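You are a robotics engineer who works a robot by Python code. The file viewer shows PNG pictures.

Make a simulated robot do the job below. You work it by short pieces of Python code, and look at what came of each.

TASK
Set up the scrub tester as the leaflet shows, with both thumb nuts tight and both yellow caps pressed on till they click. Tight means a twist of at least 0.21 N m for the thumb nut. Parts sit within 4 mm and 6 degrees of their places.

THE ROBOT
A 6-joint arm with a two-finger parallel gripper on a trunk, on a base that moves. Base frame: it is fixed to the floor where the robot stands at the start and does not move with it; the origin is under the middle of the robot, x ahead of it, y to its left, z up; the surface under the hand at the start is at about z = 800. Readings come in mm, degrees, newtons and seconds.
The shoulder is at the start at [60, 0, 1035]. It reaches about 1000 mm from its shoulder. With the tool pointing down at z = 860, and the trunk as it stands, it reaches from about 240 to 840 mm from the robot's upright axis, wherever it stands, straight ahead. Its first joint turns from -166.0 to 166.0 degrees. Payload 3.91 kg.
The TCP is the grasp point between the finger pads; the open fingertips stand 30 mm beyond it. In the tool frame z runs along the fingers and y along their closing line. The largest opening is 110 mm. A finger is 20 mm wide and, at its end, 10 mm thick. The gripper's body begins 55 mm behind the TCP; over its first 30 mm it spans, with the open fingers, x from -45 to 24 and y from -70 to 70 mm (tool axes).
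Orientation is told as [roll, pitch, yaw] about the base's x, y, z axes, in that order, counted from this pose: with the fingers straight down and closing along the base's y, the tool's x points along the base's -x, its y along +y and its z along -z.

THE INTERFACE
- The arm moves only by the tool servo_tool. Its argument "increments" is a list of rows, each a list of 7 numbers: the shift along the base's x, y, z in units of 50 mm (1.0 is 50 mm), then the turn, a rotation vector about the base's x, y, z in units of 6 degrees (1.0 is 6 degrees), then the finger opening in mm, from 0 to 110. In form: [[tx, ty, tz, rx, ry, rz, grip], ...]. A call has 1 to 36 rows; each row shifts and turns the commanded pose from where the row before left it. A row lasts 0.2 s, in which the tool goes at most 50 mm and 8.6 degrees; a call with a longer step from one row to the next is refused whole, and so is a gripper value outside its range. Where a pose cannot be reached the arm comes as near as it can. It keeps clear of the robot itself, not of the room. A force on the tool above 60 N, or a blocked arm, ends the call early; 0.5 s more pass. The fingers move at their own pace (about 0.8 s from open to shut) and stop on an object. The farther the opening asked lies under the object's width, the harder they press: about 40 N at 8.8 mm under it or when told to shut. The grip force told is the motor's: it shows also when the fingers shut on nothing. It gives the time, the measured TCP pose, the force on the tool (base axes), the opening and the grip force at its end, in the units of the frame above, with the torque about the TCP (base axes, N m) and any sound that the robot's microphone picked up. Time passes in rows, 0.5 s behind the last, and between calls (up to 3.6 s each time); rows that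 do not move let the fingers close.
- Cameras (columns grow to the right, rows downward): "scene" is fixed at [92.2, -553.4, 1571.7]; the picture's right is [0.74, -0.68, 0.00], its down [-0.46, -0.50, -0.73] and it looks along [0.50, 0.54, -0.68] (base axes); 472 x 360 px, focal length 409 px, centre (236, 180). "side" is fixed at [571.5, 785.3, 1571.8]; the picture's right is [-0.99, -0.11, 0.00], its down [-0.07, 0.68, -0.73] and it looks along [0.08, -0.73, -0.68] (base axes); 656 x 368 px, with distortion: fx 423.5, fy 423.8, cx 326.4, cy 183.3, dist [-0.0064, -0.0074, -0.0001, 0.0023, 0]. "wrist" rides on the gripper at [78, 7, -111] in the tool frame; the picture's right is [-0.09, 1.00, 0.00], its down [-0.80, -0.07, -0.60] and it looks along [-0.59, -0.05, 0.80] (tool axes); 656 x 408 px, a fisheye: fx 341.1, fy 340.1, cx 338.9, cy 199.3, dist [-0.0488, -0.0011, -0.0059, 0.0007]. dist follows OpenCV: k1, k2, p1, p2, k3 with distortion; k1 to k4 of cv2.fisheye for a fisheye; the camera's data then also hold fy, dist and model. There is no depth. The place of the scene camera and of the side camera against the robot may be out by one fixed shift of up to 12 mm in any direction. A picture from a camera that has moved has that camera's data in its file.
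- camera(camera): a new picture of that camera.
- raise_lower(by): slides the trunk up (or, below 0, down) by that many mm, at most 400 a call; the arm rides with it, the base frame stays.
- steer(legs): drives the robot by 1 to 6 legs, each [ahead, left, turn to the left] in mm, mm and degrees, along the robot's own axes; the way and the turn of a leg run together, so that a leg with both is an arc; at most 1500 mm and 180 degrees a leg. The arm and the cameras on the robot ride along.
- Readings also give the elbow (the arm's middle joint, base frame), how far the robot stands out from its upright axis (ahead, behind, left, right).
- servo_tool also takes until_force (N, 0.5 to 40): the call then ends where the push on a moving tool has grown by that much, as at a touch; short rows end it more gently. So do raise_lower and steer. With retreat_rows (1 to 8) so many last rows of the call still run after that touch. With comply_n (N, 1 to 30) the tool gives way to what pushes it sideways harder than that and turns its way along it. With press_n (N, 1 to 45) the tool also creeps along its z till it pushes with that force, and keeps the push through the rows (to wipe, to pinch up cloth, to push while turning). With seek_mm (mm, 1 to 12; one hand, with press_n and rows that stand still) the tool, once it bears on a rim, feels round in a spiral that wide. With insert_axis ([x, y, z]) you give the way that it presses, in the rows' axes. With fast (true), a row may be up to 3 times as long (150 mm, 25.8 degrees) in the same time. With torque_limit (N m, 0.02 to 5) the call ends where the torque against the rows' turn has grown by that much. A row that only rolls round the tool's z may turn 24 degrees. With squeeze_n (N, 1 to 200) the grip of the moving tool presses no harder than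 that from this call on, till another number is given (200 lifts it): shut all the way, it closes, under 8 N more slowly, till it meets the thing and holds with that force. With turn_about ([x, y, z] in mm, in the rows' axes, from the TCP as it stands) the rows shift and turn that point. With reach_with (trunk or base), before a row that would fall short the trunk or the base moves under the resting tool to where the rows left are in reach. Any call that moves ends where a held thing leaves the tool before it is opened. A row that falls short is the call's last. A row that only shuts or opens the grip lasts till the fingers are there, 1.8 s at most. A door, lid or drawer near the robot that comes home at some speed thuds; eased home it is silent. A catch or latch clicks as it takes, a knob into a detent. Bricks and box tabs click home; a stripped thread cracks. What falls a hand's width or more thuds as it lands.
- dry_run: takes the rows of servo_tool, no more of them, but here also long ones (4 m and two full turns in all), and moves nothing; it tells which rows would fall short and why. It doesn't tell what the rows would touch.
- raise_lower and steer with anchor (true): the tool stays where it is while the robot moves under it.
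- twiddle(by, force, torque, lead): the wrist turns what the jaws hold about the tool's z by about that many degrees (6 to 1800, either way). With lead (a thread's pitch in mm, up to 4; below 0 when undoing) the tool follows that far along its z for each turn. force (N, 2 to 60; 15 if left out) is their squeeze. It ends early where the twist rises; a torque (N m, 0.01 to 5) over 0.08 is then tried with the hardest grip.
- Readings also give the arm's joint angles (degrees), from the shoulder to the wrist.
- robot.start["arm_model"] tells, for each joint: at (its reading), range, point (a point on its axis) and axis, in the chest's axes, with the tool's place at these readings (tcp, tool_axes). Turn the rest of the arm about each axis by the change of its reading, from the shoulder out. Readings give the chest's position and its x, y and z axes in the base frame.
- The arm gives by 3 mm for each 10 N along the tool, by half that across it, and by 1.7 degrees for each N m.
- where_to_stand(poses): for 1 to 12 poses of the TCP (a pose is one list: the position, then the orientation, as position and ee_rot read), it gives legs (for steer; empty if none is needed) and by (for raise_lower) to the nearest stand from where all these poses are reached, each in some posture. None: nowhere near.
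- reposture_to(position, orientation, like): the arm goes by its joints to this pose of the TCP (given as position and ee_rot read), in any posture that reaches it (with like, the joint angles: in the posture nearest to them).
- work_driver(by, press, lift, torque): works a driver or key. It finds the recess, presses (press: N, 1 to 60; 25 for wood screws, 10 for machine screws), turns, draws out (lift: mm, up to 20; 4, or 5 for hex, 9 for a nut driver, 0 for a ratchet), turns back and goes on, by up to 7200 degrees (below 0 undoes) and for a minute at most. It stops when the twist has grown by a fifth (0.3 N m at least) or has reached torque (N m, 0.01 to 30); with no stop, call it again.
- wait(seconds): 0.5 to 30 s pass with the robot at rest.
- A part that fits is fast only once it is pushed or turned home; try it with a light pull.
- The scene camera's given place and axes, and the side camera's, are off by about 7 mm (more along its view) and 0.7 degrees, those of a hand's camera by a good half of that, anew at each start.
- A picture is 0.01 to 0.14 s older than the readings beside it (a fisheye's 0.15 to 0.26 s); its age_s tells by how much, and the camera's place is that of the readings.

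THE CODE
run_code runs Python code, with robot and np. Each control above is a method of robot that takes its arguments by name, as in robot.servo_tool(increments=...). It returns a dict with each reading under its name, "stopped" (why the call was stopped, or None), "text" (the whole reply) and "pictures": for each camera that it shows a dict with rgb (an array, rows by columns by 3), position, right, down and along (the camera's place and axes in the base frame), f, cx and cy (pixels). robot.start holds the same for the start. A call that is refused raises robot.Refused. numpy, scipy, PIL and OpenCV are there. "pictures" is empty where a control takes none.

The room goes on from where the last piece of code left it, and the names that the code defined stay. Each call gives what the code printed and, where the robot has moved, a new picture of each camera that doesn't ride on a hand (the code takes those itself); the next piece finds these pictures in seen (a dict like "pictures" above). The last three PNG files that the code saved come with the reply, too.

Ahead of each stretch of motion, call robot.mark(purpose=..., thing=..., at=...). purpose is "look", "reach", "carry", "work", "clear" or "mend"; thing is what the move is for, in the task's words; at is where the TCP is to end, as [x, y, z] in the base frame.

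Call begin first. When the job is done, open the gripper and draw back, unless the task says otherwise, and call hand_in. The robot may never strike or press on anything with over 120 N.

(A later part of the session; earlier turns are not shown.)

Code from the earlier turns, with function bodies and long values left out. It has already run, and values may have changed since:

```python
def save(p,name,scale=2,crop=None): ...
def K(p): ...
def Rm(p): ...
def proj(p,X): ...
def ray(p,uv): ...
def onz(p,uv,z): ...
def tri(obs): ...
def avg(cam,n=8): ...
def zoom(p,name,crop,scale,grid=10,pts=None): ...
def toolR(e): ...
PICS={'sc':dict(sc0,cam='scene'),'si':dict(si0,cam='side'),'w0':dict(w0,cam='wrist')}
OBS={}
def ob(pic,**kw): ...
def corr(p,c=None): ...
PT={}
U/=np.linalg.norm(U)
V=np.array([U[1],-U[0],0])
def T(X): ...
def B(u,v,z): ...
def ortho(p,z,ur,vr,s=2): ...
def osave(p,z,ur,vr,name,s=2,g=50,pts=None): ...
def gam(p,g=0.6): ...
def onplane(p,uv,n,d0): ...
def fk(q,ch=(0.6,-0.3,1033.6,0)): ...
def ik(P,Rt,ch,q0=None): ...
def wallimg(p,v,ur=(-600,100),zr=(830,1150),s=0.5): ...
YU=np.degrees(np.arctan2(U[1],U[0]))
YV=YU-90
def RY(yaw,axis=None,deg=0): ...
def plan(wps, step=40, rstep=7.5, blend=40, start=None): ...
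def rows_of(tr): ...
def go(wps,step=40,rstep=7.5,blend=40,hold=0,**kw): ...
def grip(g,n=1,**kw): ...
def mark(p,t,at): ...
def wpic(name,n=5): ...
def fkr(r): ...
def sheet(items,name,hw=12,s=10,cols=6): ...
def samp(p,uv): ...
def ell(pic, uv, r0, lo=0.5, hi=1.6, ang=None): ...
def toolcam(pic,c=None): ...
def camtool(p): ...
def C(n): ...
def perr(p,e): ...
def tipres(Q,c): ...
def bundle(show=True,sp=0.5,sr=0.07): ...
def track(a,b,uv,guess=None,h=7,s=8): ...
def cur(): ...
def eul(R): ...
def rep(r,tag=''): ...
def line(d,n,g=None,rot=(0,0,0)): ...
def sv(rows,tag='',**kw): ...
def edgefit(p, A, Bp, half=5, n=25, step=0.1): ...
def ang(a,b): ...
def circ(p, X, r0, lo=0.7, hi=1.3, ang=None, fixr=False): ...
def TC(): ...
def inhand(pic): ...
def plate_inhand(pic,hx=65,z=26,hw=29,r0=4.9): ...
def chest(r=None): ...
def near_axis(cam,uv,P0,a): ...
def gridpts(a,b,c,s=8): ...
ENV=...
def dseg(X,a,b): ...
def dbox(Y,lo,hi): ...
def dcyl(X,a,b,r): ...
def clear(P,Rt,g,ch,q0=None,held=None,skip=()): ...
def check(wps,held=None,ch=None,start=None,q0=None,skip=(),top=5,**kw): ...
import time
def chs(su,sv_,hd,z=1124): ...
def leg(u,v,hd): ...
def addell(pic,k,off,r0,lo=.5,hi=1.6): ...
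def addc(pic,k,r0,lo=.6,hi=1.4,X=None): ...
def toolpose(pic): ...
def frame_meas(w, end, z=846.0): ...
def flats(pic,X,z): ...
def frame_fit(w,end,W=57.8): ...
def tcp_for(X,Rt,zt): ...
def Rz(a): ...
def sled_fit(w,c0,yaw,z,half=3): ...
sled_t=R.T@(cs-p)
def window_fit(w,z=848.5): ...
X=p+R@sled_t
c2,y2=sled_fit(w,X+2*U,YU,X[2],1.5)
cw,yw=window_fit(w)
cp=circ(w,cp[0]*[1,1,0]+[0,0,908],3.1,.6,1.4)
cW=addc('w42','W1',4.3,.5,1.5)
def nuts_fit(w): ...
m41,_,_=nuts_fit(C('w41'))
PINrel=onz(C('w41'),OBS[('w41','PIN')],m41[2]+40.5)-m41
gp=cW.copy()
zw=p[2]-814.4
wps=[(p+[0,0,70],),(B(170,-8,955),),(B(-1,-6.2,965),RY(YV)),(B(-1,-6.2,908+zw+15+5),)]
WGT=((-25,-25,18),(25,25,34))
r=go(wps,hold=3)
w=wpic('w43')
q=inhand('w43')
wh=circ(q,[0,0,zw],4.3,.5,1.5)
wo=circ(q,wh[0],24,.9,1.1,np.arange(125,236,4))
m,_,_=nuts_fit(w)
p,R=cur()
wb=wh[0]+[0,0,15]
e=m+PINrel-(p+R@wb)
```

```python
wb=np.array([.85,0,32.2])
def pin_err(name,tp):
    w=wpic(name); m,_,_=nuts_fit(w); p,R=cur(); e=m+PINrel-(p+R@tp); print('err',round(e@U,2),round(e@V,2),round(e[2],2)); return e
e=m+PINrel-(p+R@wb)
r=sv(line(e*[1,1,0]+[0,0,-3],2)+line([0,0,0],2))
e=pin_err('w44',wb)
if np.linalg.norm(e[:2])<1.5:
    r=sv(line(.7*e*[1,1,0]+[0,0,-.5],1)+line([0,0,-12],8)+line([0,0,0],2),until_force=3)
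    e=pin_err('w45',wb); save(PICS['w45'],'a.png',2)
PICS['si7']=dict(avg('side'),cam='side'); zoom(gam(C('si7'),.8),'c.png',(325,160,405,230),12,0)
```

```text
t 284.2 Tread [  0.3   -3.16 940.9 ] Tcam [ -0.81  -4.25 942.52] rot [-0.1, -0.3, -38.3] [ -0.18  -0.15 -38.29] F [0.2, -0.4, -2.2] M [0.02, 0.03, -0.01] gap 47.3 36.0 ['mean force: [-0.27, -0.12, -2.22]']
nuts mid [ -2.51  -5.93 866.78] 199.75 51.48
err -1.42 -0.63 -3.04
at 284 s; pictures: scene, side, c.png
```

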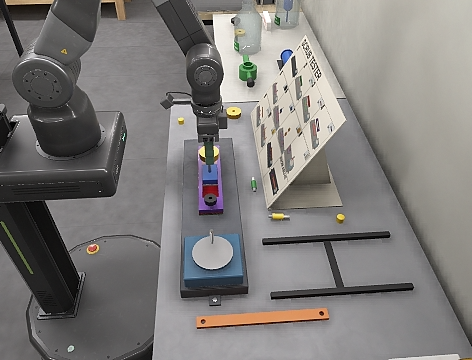

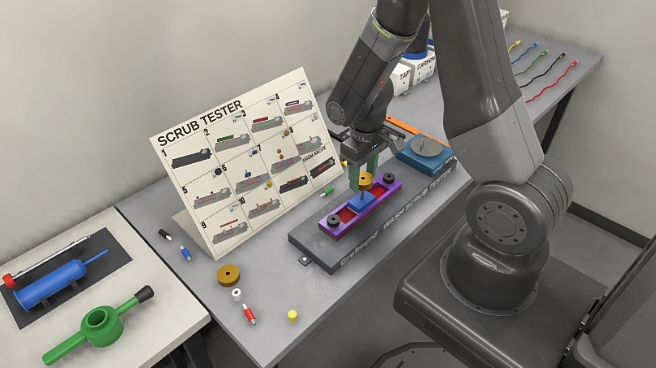

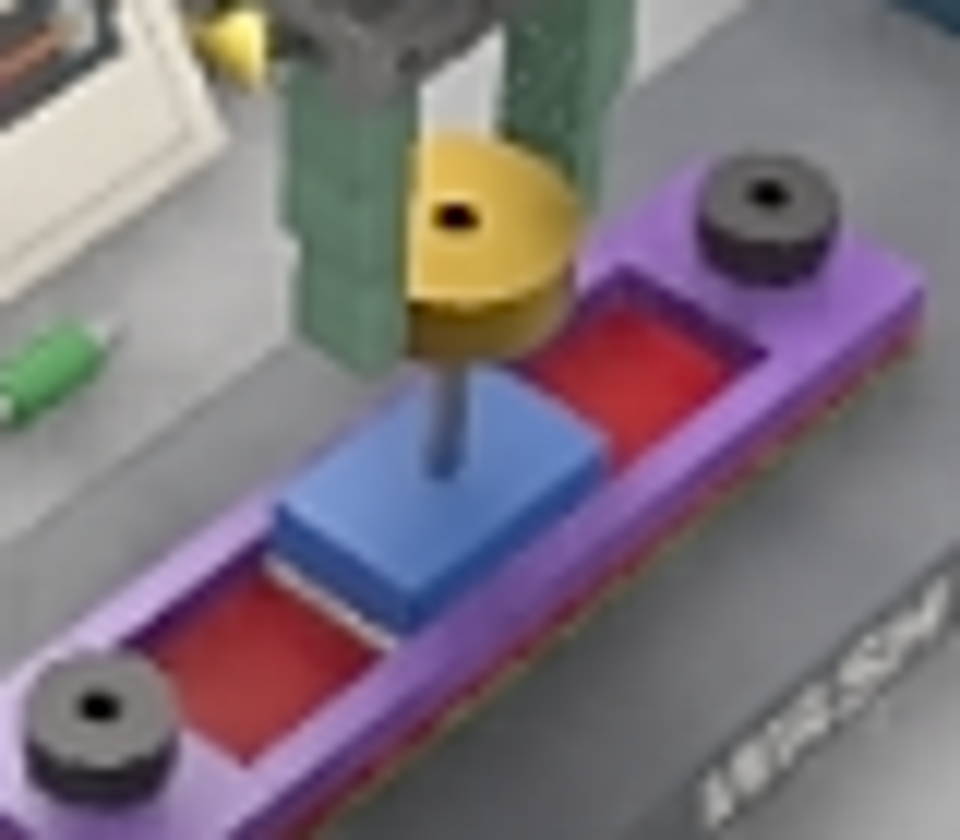

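```python
r=sv(line(.55*e*[1,1,0]+[0,0,-.5],1)+line([0,0,-12],8)+line([0,0,0],2),until_force=3)
r=rep(robot.wait(seconds=0.5))
e=pin_err('w45',wb); save(PICS['w45'],'a.png',2); print(circ(inhand('w45'),[0,0,zw],4.3,.5,1.5))
PICS['si7']=dict(avg('side'),cam='side'); zoom(gam(C('si7'),.8),'c.png',(325,160,405,230),12,0)
```

```text
t 286.6 Tread [ -1.9  -3.2 930.1] Tcam [  0.04  -3.42 931.48] rot [-0.1, -0.3, -38.3] [ -0.12  -0.2  -38.37] F [0.6, 1.0, -2.9] M [-0.02, 0.0, -0.01] gap 47.3 35.7 ['mean force: [-0.34, 0.93, -2.65]']
 t 287.1 Tread [ -1.9  -3.2 930.2] Tcam [  0.04  -3.43 931.48] rot [-0.1, -0.3, -38.3] [ -0.12  -0.2  -38.37] F [-0.7, 0.0, -2.3] M [-0.03, 0.03, -0.02] gap 47.3 36.1 ['mean force: [0.04, 0.41, -2.59]']
nuts mid [ -0.63  -6.08 867.2 ] 199.96 51.44
err -0.41 -1.63 8.42
(array([ 0.66, -0.03, 17.51]), np.float64(8.90798264156527), np.float64(0.09989312891434121))
at 287 s; pictures: scene, side, a.png, c.png
```

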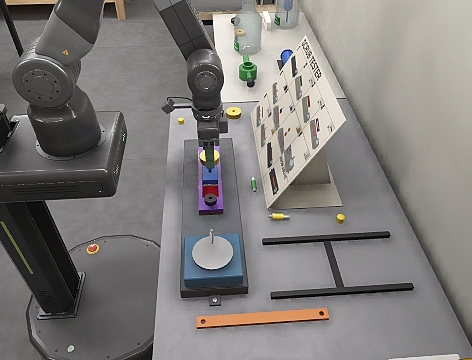

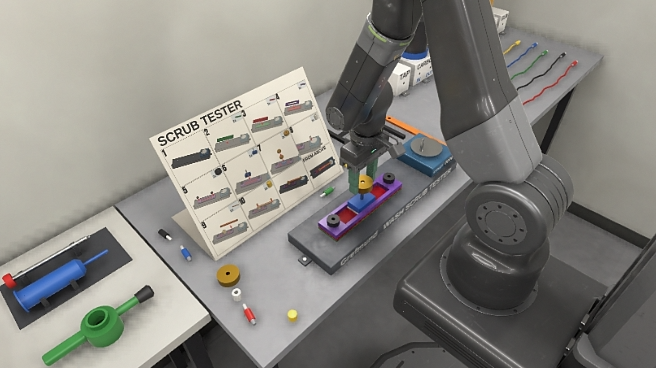

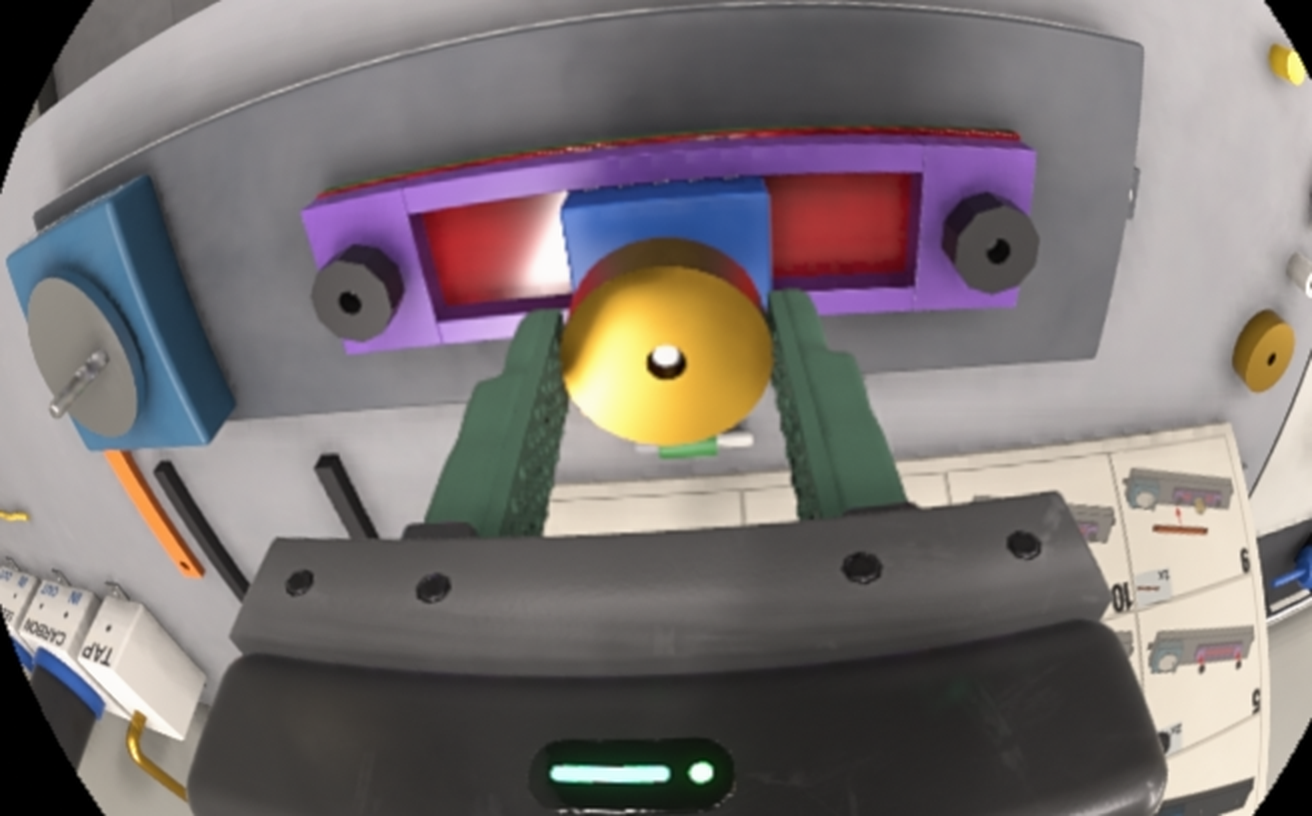

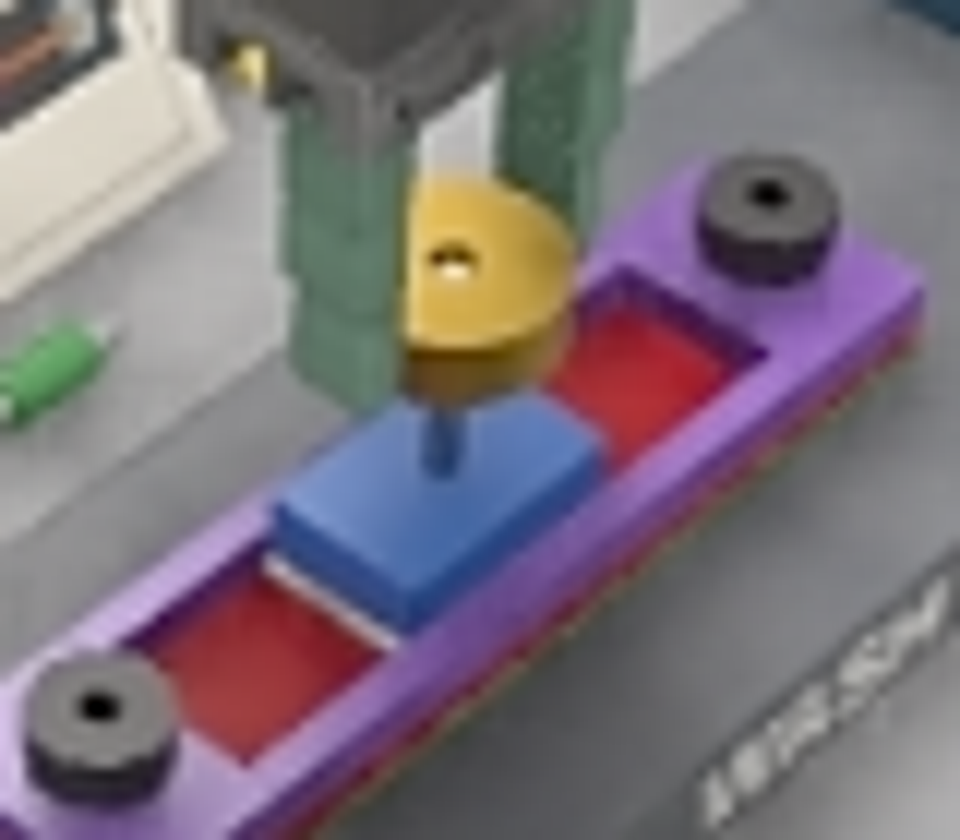

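```python
r=sv(line(-1.2*V-.3*U+[0,0,-8],2)+line([0,0,-28],6)+line([0,0,-11],6),until_force=5)
r=rep(robot.wait(seconds=0.5))
e=pin_err('w46',wb); save(PICS['w46'],'a.png',2)
PICS['si7']=dict(avg('side'),cam='side'); zoom(gam(C('si7'),.8),'c.png',(325,160,405,230),12,0)
sheet([(pic,k,proj(C(pic),PT[k])[0]) for pic in ('w43','w44','w45') for k in ('CP','CPb','W2','SPC')],'b.png',hw=15,s=8,cols=4)
```

```text
t 289.6 Tread [ -0.56  -5.54 891.3 ] Tcam [ -2.41  -5.21 893.38] rot [-0.1, -0.4, -38.3] [ -0.16  -0.26 -38.34] F [0.2, 0.1, -1.7] M [0.03, -0.01, 0.0] gap 47.3 35.9 ["stopped in row 10: the force on the tool changed by as much as was asked; the commanded pose now lies on the row's line, as far along as the tool got"]
 t 290.2 Tread [ -0.56  -5.54 891.3 ] Tcam [ -2.39  -5.21 893.38] rot [-0.1, -0.4, -38.3] [ -0.15  -0.26 -38.33] F [1.5, 0.2, -1.8] M [-0.02, 0.0, 0.05] gap 47.3 35.6 ['mean force: [0.16, -0.24, -1.54]']
nuts mid [ -2.52  -6.75 867.19] 199.93 51.49
err 0.13 -0.56 46.51
at 290 s; pictures: scene, side, a.png, c.png, b.png
```

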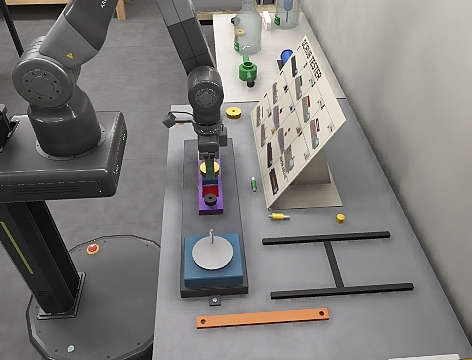

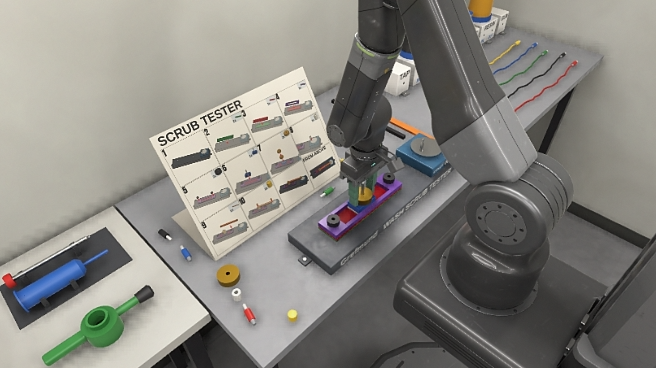

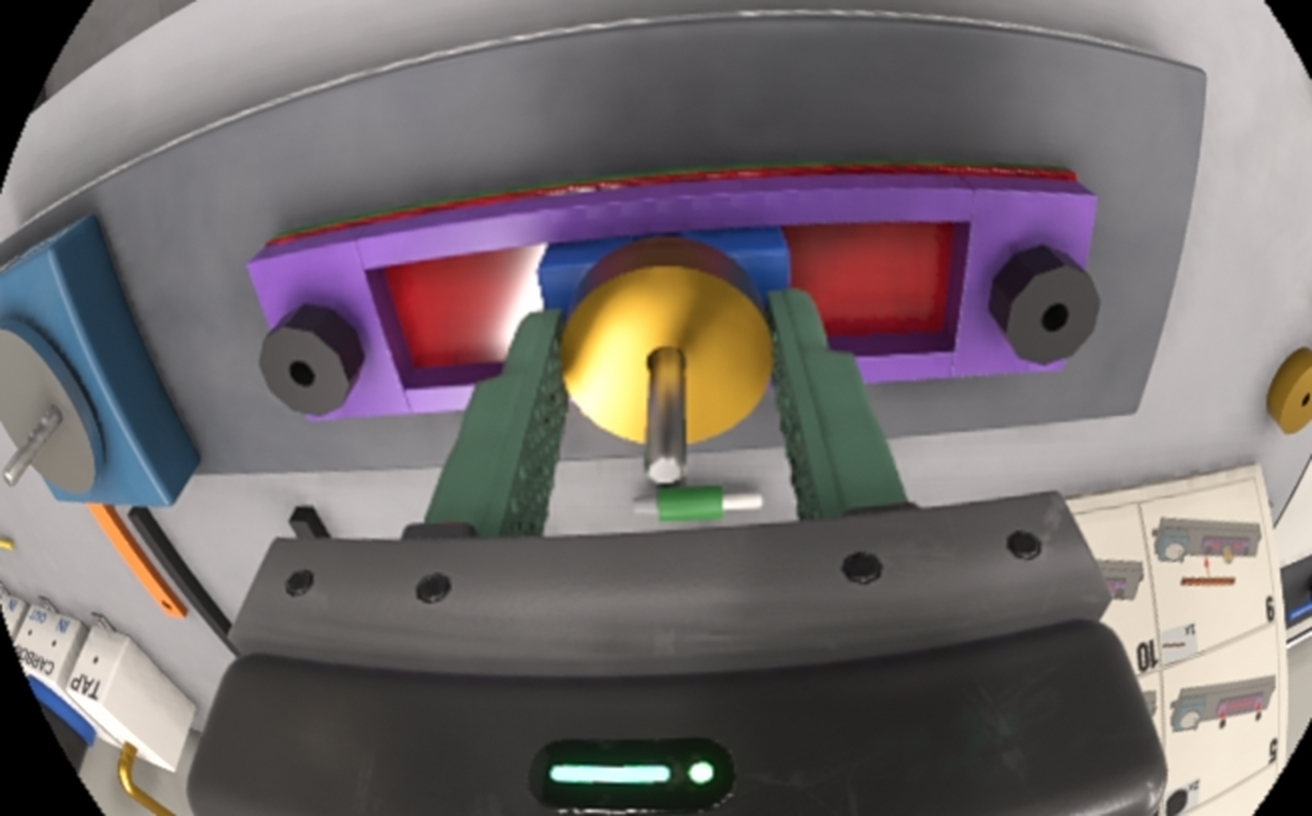

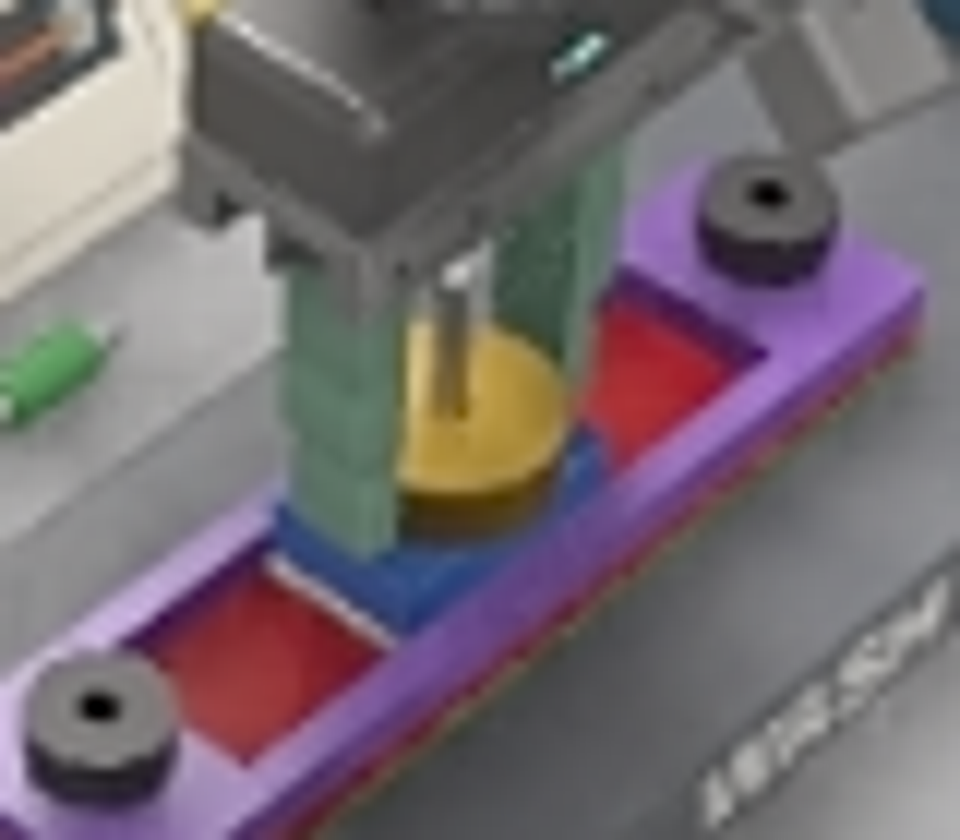

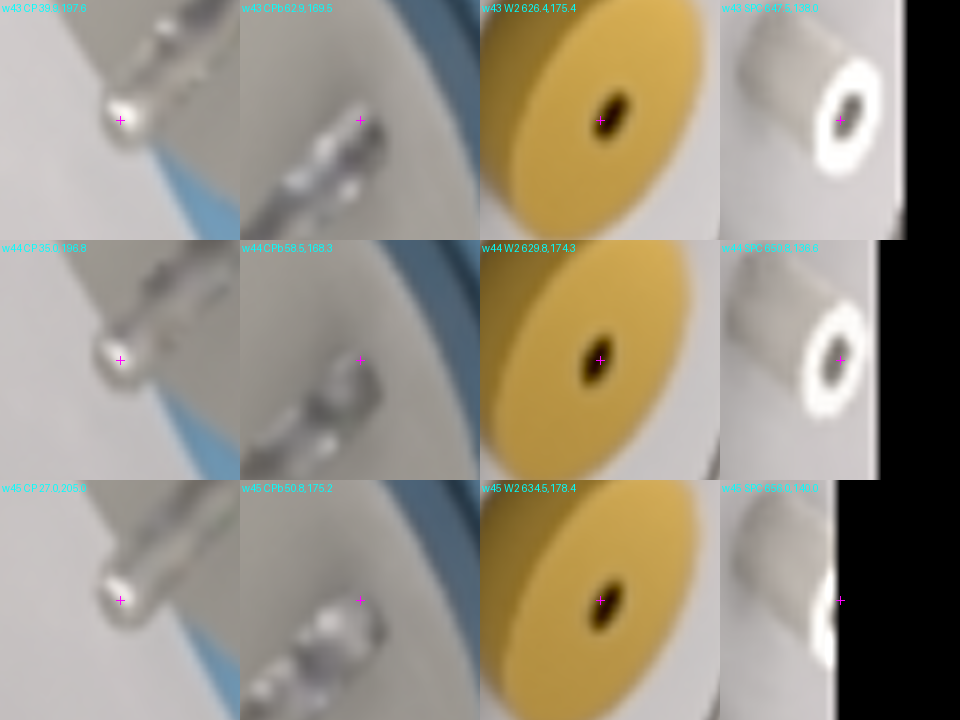

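```python
q=inhand('w46'); uv=ell('w46',(332,234),7,.6,1.4)[0]; X=onplane(q,uv,[1,0,0],0.7); p,R=cur(); print(uv,X,T(p+R@X))
o1=circ(q,[.8,0,17.2],24,.9,1.1,np.r_[np.arange(120,165,3),np.arange(196,240,3)],True)
mark('clear','brass weight',B(-1,-6,950))
r=grip(60,3)
w=wpic('w47'); q=inhand('w47'); o2=circ(q,[.8,0,17.2],24,.85,1.15,np.r_[np.arange(120,165,3),np.arange(196,240,3)],True); print(o1,o2,ell('w47',(332,234),7,.6,1.4)[0])
mark('reach','brass weight',PT['W2']+[0,0,18])
p,R=cur(); wps=[(p+[0,0,75],),(B(320,70,925),RY(YV-8),62),(PT['W2']*[1,1,0]+[0,0,858],)]
check(wps+[(PT['W2']*[1,1,0]+[0,0,833],)],top=6)
r=go(wps,blend=25,hold=3)
w=wpic('w48'); save(w,'a.png',2); cW=addc('w48','W2',4.3,.5,1.5); addc('w48','SPC',4.3,.5,1.5); print(circ(w,PT['SPC'],8.5,.75,1.3))
PICS['si7']=dict(avg('side'),cam='side'); zoom(gam(C('si7'),.8),'c.png',(325,160,405,230),12,0,[B(-1,-6,z) for z in (859,874,910)])
```

```text
[332.09 234.9 ] [  0.7    0.15 -18.19] [ -2.19  -6.   911.56]
grip t 291.3 Tread [ -0.45  -5.88 891.3 ] Tcam [ -0.97  -4.58 892.06] rot [-0.2, 0.1, -38.3] [ -0.16   0.19 -38.24] F [0.4, 0.2, 0.1] M [0.04, 0.04, 0.0] gap 60.4 0.1 ['mean force: [-0.27, 0.02, -0.49]']
(array([ 0.98, -0.07, 17.2 ]), np.float64(48.0), np.float64(0.07571096054766357)) (array([ 0.7 , -0.11, 17.2 ]), np.float64(48.0), np.float64(0.07905512031179285)) [332.02 234.96]
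n 28 ikerr 0.0 q end [-41.  62.   0.  86.   0.  32.  49.] qmin [-41.  35.   0.  86.  -1.  17.   2.] qmax [ -2.  62.   0. 117.   0.  38.  49.]
   [(('sledpin', 'fing'), (-9, 0)), (('sledpin', 'body'), (39, 0)), (('nutB', 'fing'), (40, 0)), (('nutA', 'fing'), (41, 0)), (('leaf', 'fing'), (44, 27)), (('sledpin', 'box'), (59, 0))]
 t 295.4 Tread [334.83  79.52 858.3 ] Tcam [334.94  79.86 859.68] rot [0.2, -0.2, -46.5] [  0.23  -0.   -46.39] F [0.5, 0.0, -0.4] M [0.01, 0.02, 0.01] gap 60.4 0.1 ['mean force: [-0.18, -0.1, 0.02]']
w48 W2 [333.66  79.82 814.31] 8.99 0.07
w48 SPC [350.6   26.39 818.58] 8.72 0.05
(array([811.36, 317.4 , 818.58]), np.float64(18.364178788239585), np.float64(0.04688527939173959))
at 295 s; pictures: scene, side, a.png, c.png
```

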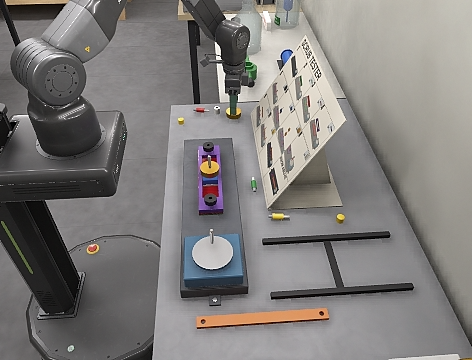

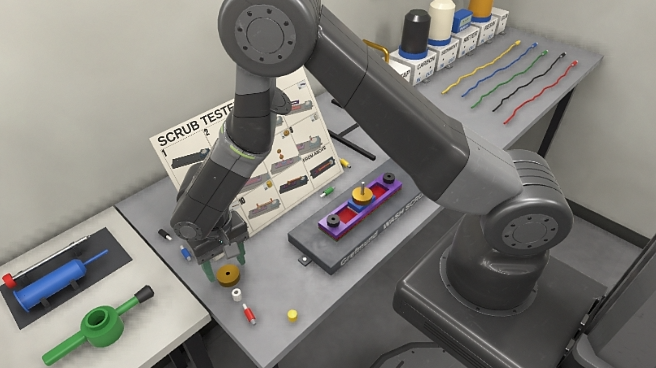

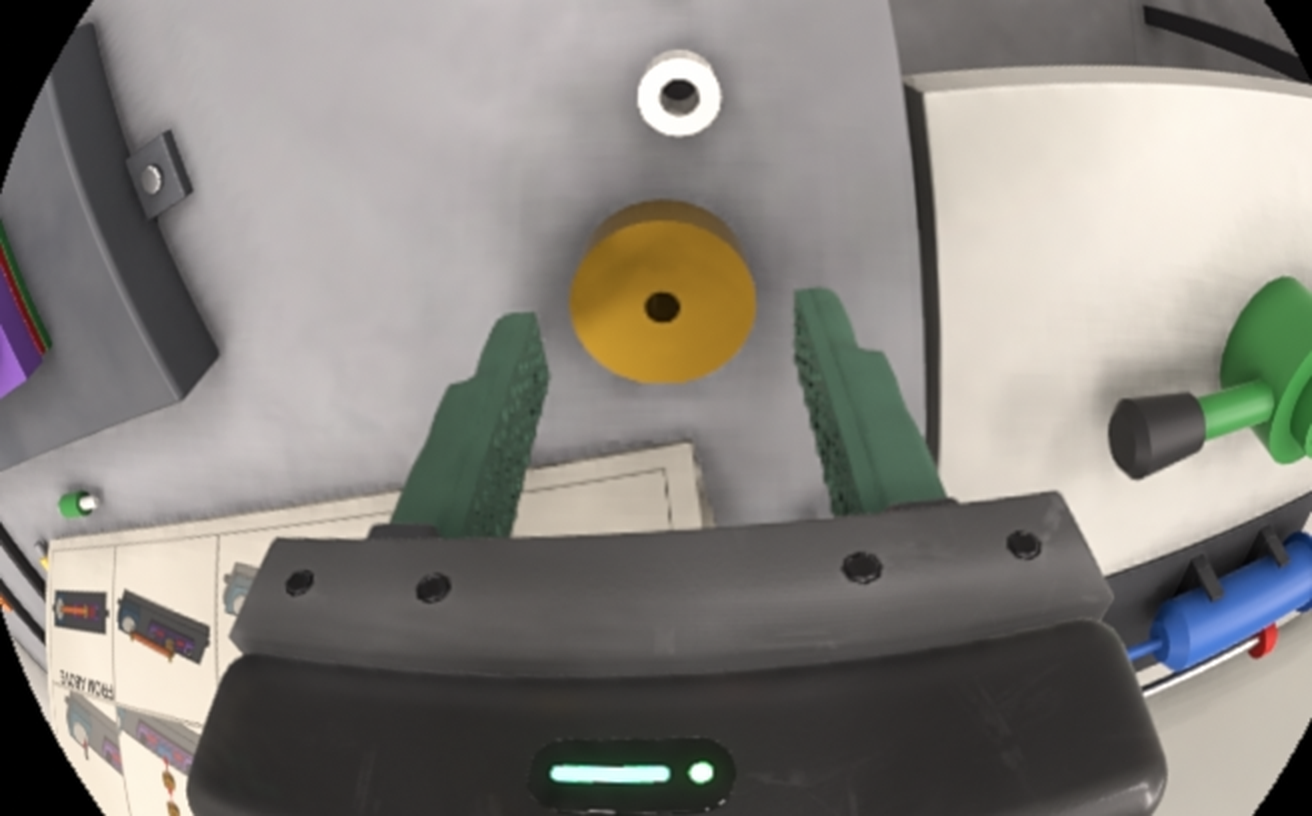

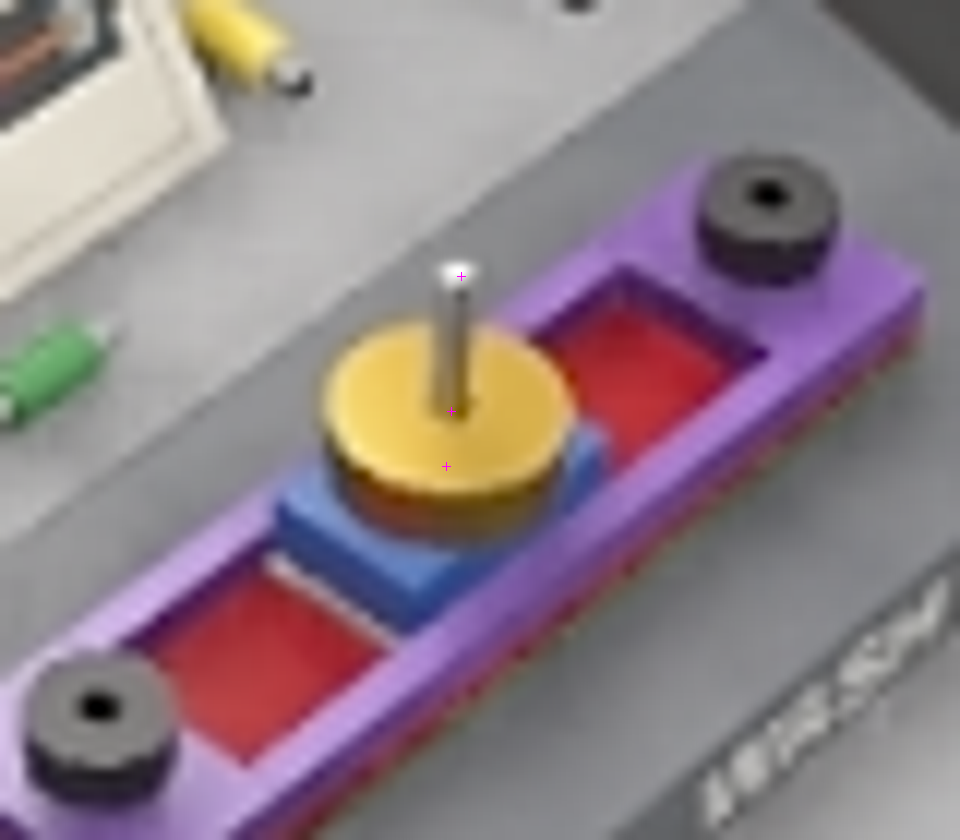

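```python
PINrel=.25*U+.75*V+[0,0,44]
gp=cW.copy(); gp[2]=833.5
r=go([(gp,None,60)],step=14,hold=1)
r=grip(38)
assert r['finger_gap']>43
p,R=cur(); zw=p[2]-814.4
mark('carry','brass weight',B(-1,-6,908))
wps=[(p+[0,0,70]-10*V,),(B(170,15,960),),(B(-1,-5.5,970),RY(YV)),(B(-1,-5.5,911+zw+15+5),)]
check(wps,WGT,top=4)
r=go(wps,hold=3)
w=wpic('w49'); save(w,'a.png',2); q=inhand('w49'); wo=circ(q,[0,0,zw],24,.88,1.12,np.arange(125,236,4)); wh=circ(q,[0,0,zw],4.3,.5,1.5); print(wh,wo)
z2=(zw+((zw+109.65)*8.83/wh[1]-109.65))/2; wh=circ(q,[0,0,z2],4.3,.5,1.5); wb=wh[0]+[0,0,15]; print(wb)
e=pin_err('w49',wb)
```

```text
t 296.5 Tread [333.58  80.51 831.7 ] Tcam [333.3   79.72 833.36] rot [0.2, -0.2, -46.5] [  0.17  -0.06 -46.32] F [-0.2, -0.4, 0.0] M [0.03, 0.01, 0.01] gap 60.4 0.1 []
grip t 297.3 Tread [333.53  80.29 831.9 ] Tcam [333.24  79.56 833.62] rot [0.1, -0.1, -46.5] [  0.1   -0.02 -46.32] F [-0.3, 0.1, 0.4] M [-0.03, 0.0, -0.03] gap 46.5 32.3 ['mean force: [0.26, -0.18, -0.26]']
n 25 ikerr 0.0 q end [ -2.  36.   0. 117.   0.  27.   1.] qmin [-41.  33.   0.  87.   0.  27.   1.] qmax [ -2.  61.   0. 117.   0.  36.  49.]
   [(('sledpin', 'held'), (8, 24)), (('sledpin', 'fing'), (12, 24)), (('leaf', 'held'), (29, 0)), (('leaf', 'fing'), (44, 0))]
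 t 301.2 Tread [ -0.61  -5.76 949.3 ] Tcam [ -0.73  -5.37 950.28] rot [0.1, 0.1, -38.5] [  0.08   0.08 -38.5 ] F [-0.6, 0.3, -2.6] M [-0.01, 0.02, 0.07] gap 46.5 32.1 ['mean force: [0.0, -0.16, -2.44]']
(array([-0.4 , -0.1 , 19.22]), np.float64(8.929870293298654), np.float64(0.045474452932646514)) (array([-0.22, -0.42, 19.22]), np.float64(48.59310657492472), np.float64(0.08717963575453425))
[ 0.07 -0.05 33.5 ]
nuts mid [ -0.27  -6.21 867.3 ] 200.0 51.5
err 0.71 0.02 -5.48
at 301 s; pictures: scene, side, a.png
```

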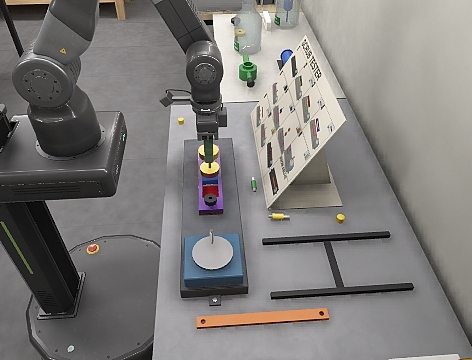

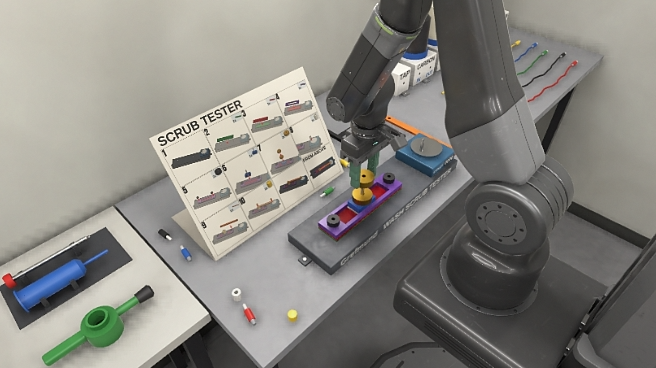

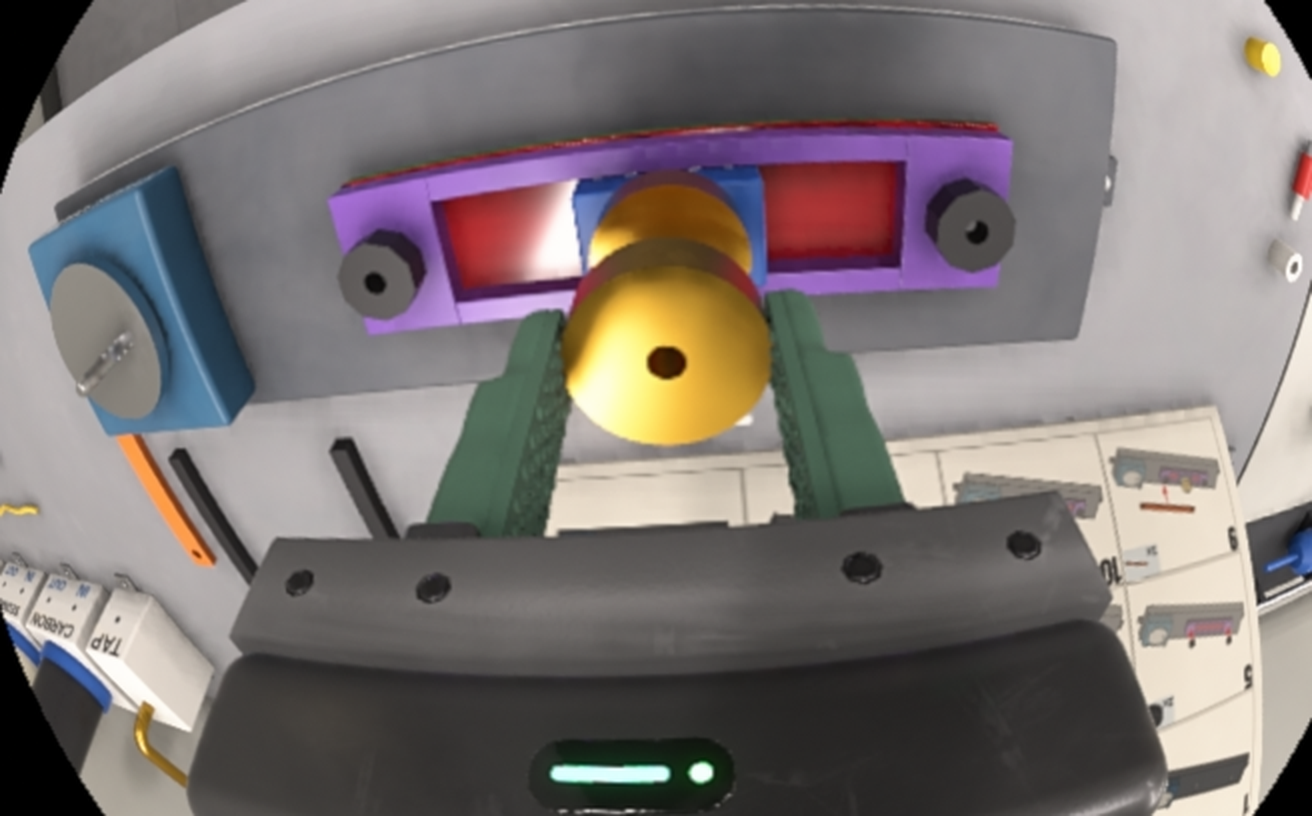

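```python
r=sv(line(.25*U+[0,0,-2],1)+line([0,0,-10],6)+line([0,0,-24],5)+line([0,0,-10],5),until_force=4)
r=rep(robot.wait(seconds=0.5))
e=pin_err('w50',wb); save(PICS['w50'],'a.png',2)
PICS['si7']=dict(avg('side'),cam='side'); zoom(gam(C('si7'),.8),'c.png',(325,160,405,230),12,0)
```

```text
t 305.0 Tread [ -0.88  -4.01 908.5 ] Tcam [ -0.49  -4.6  908.81] rot [0.1, 0.0, -38.5] [  0.15   0.05 -38.46] F [0.4, 0.8, -0.5] M [-0.04, -0.02, -0.01] gap 46.5 31.9 ["stopped in row 16: the force on the tool changed by as much as was asked; the commanded pose now lies on the row's line, as far along as the tool got"]
 t 305.5 Tread [ -0.88  -4.01 908.5 ] Tcam [ -0.47  -4.61 908.8 ] rot [0.1, 0.0, -38.5] [  0.16   0.06 -38.46] F [-0.1, 0.2, -1.4] M [-0.02, -0.02, -0.02] gap 46.5 32.3 ['mean force: [-0.16, 0.29, -1.72]']
nuts mid [ -0.91  -5.81 866.44] 199.52 51.51
err -0.23 -0.35 35.14
at 305 s; pictures: scene, side, a.png, c.png
```

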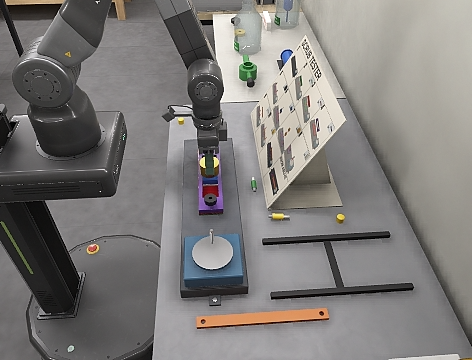

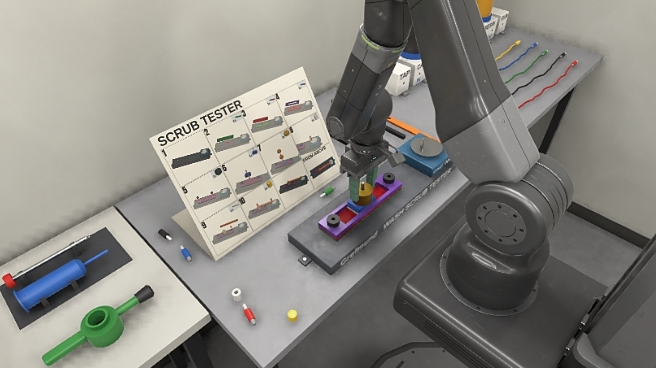

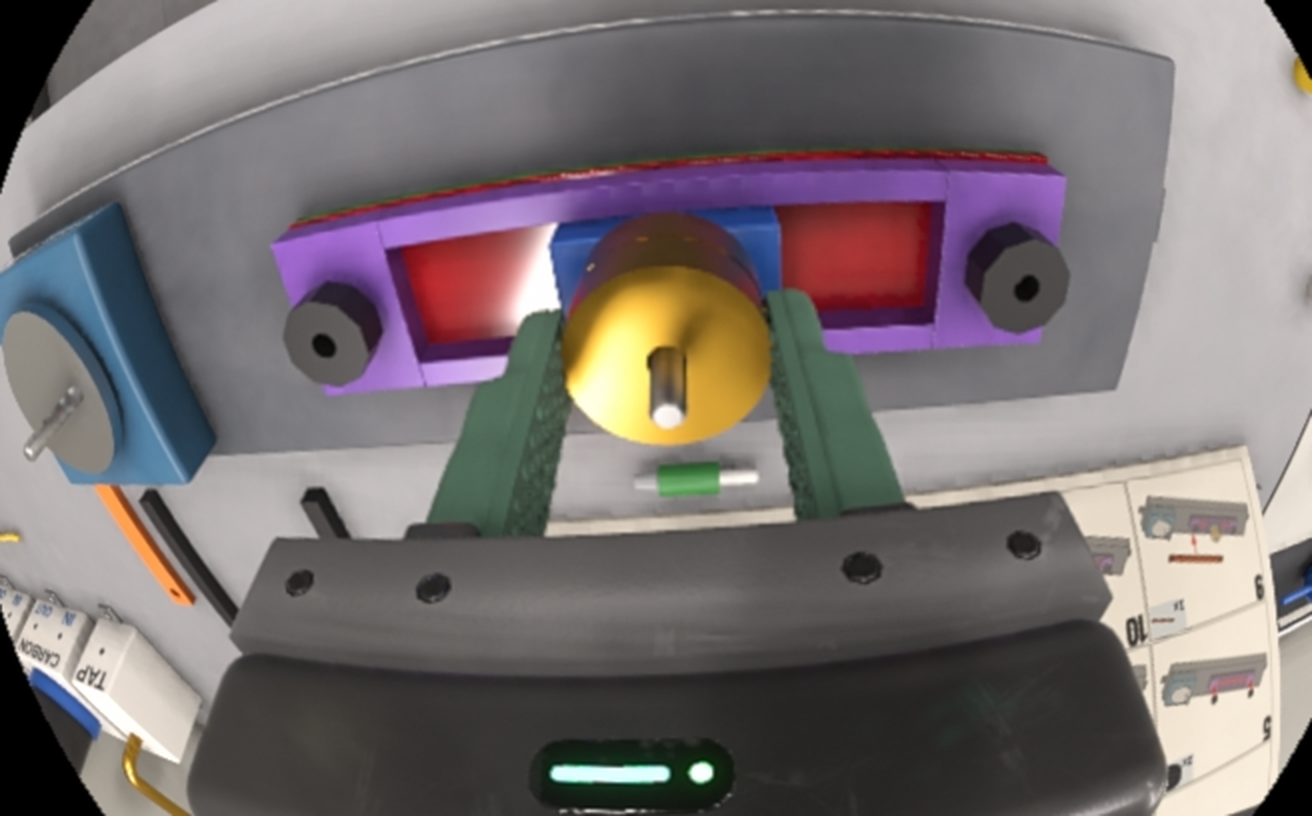

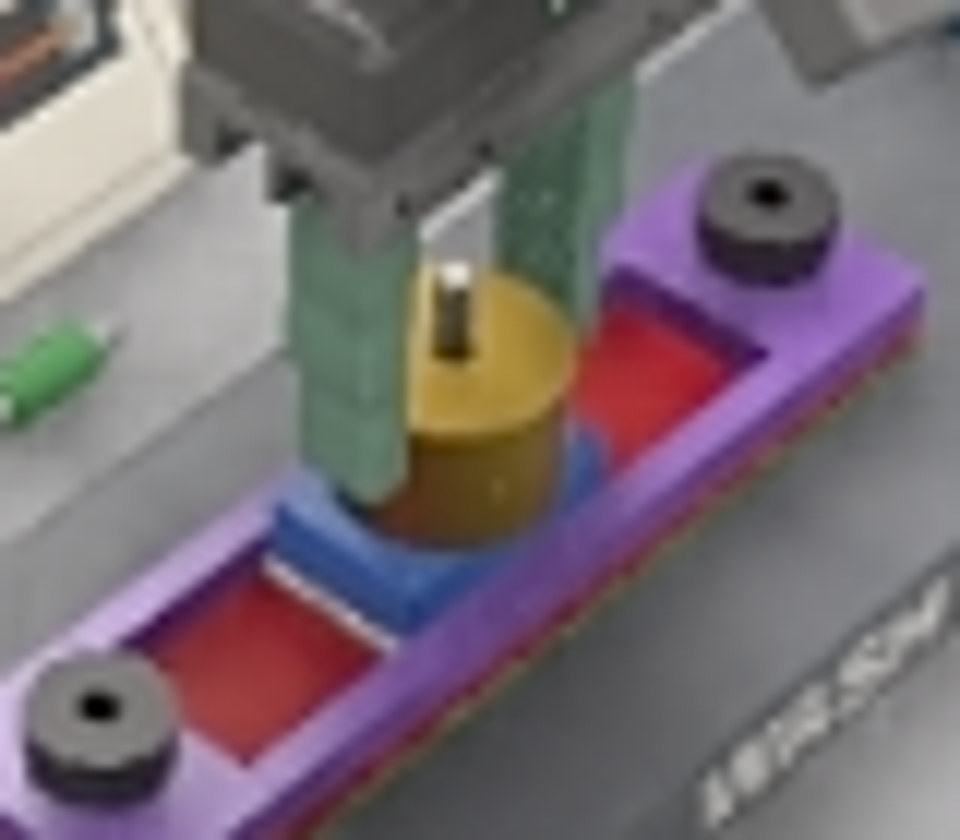

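```python
mark('clear','brass weight',B(-1,-6,955))
r=grip(60,2)
w=wpic('w51'); OBS[('w51','PIN')]=ell('w51',(333,207),6.5,.6,1.4)[0]; del OBS[('w41','PIN')]
mark('reach','white spacer',PT['SPC']+[0,0,17])
p,R=cur(); wps=[(p+[0,0,60],),(B(335,22,925),RY(YV),36),(PT['SPC']*[1,1,0]+[0,0,862],)]
check(wps+[(PT['SPC']*[1,1,0]+[0,0,836],)],top=4)
r=go(wps,blend=22,hold=3)
w=wpic('w52'); save(w,'a.png',2); cS=addc('w52','SPC',4.3,.5,1.5)
for pic in ('w43','w44','w45','w49','w51'):
    m,a,b=nuts_fit(C(pic)); OBS[(pic,'NA')]=proj(C(pic),a)[0]; OBS[(pic,'NB')]=proj(C(pic),b)[0]
for pic,off in [('w43',(.6,.6)),('w44',(-.4,.7)),('w45',(.3,.5))]: OBS[(pic,'CP')]=proj(C(pic),PT['CP'])[0]+off
for pic in ('w38','w39','w40'): OBS.pop((pic,'NA'));OBS.pop((pic,'NB'))
t0=time.time(); bundle(['SPC','CP','NA','NB','capA','capB','W2','O2','SP'],sp=.8,sr=.12); print(time.time()-t0,TC()['position'])
```

```text
grip t 306.4 Tread [ -0.77  -4.35 908.4 ] Tcam [ -0.38  -4.93 908.72] rot [0.1, 0.1, -38.5] [  0.16   0.12 -38.46] F [-0.5, -0.1, 0.1] M [0.0, 0.03, 0.03] gap 60.7 0.0 ['mean force: [-0.04, 0.1, -0.07]']
n 28 ikerr 0.0 q end [-47.  60.   0.  93.   0.  28.  47.] qmin [-47.  34.   0.  93.   0.  20.   1.] qmax [ -2.  60.   0. 117.   0.  35.  47.]
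   [(('sledpin', 'fing'), (-9, 0)), (('nutB', 'fing'), (41, 0)), (('nutA', 'fing'), (44, 0)), (('sledpin', 'body'), (56, 0))]
 t 310.7 Tread [351.32  24.98 861.1 ] Tcam [351.41  25.86 862.9 ] rot [-0.2, -0.2, -38.6] [ -0.2   -0.2  -38.58] F [0.3, -0.2, 0.1] M [-0.02, -0.02, 0.02] gap 37.4 0.0 ['mean force: [-0.16, 0.09, -0.16]']
w52 SPC [350.17  27.54 818.58] 8.67 0.07
nuts mid [  0.37  -6.51 867.44] 200.08 51.58
nuts mid [ -2.51  -5.93 866.78] 199.75 51.48
nuts mid [ -0.63  -6.08 867.2 ] 199.96 51.44
nuts mid [ -0.27  -6.21 867.3 ] 200.0 51.5
nuts mid [ -0.82  -5.88 866.56] 199.59 51.46
CP [-234.83   -6.5   910.78] sc:[ 0.1 -0. ] si:[-0.1 -0. ] w43:[ 0.  -0.1] w44:[-0.1  0. ] w45:[-0.  0.]
NA [-100.13   -6.83  868.36] w34:[-0. -0.] w37:[0.1 0. ] w41:[ 0. -0.] w43:[-0. -0.] w44:[0. 0.] w45:[0. 0.] w49:[ 0. -0.] w51:[-0.1  0. ]
NB [ 98.93  -6.92 868.81] w29:[0.  0.1] w37:[-0.1  0. ] w41:[-0. -0.] w43:[-0.1  0.1] w44:[ 0.2 -0. ] w45:[ 0.  -0.1] w49:[-0.1 -0. ] w51:[ 0.1 -0. ]
O2 [-378.22  203.12  807.34] sc:[ 0.  -0.1] si:[0.1 0.1] w0:[-0.1 -0.1] w1:[-0.1  0. ] w2:[ 0. -0.] w2b:[-0.1 -0. ] w3c:[0.1 0.1] w5:[0.1 0. ]
SP [-130.    242.74  871.35] sc:[-0.1 -0.3] w0:[ 0.7 -0.5] w1:[ 0.  -0.8] w2:[0.1 0.8] w2b:[0.2 1. ] w3c:[ 0.1 -0.6] w5:[ 1.1 -0.2] w6:[ 0.4 -0.4] w35:[0.1 0.1]
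SPC [350.82  26.11 820.31] sc:[-0.1  0.1] si:[ 0.1 -0. ] w0:[0.  0.3] w10:[-0.1  0. ] w48:[-0.  0.] w52:[ 0.  -0.1]
W2 [334.05  79.31 815.77] sc:[ 0. -0.] si:[-0.  0.] w0:[ 0.1 -0.2] w10:[ 0.  -0.2] w27:[ 0.1 -0.3] w28:[0.  0.2] w29:[0.  0.1] w48:[ 0. -0.]
capA [-136.51  304.93  814.62] sc:[0.1 0.1] w0:[ 0.1 -0.1] w1:[-0.   0.2] w5:[-0.  0.] w35:[-0.1 -0. ]
capB [301.7  -89.24 814.67] sc:[-0.1 -0.4] si:[-0.1  0.1] w0:[-0.1  0.1] w10:[-0.2 -0. ] w22:[-0.  0.] w30:[ 0.1 -0.1]
{'scene': array([-2.29,  8.42, 14.25,  0.4 , -0.23, -0.03]), 'side': array([-1.11, -0.7 ,  7.05, -0.17,  0.14, -0.2 ]), 'wrist': array([ 2.48, -4.59, -2.71, -0.38, -0.13, -0.13])} 40.88787348224627
{'w44': array([ 0.49,  1.41,  0.45,  0.06, -0.04,  0.04]), 'w45': array([-0.18,  0.15, -0.03, -0.  ,  0.02,  0.03]), 'w48': array([ 0.06,  0.  , -0.03,  0.  , -0.  ,  0.01]), 'w49': array([-0.24, -0.14, -0.21, -0.01,  0.03, -0.01]), 'w51': array([-0.3 ,  0.46,  0.84,  0.01,  0.01,  0.02]), 'w52': array([-0.14,  0.49, -0.24,  0.03,  0.01,  0.01])}
5.9461729526519775 [  83.06    9.84 -110.24]
at 311 s; pictures: scene, side, a.png
```

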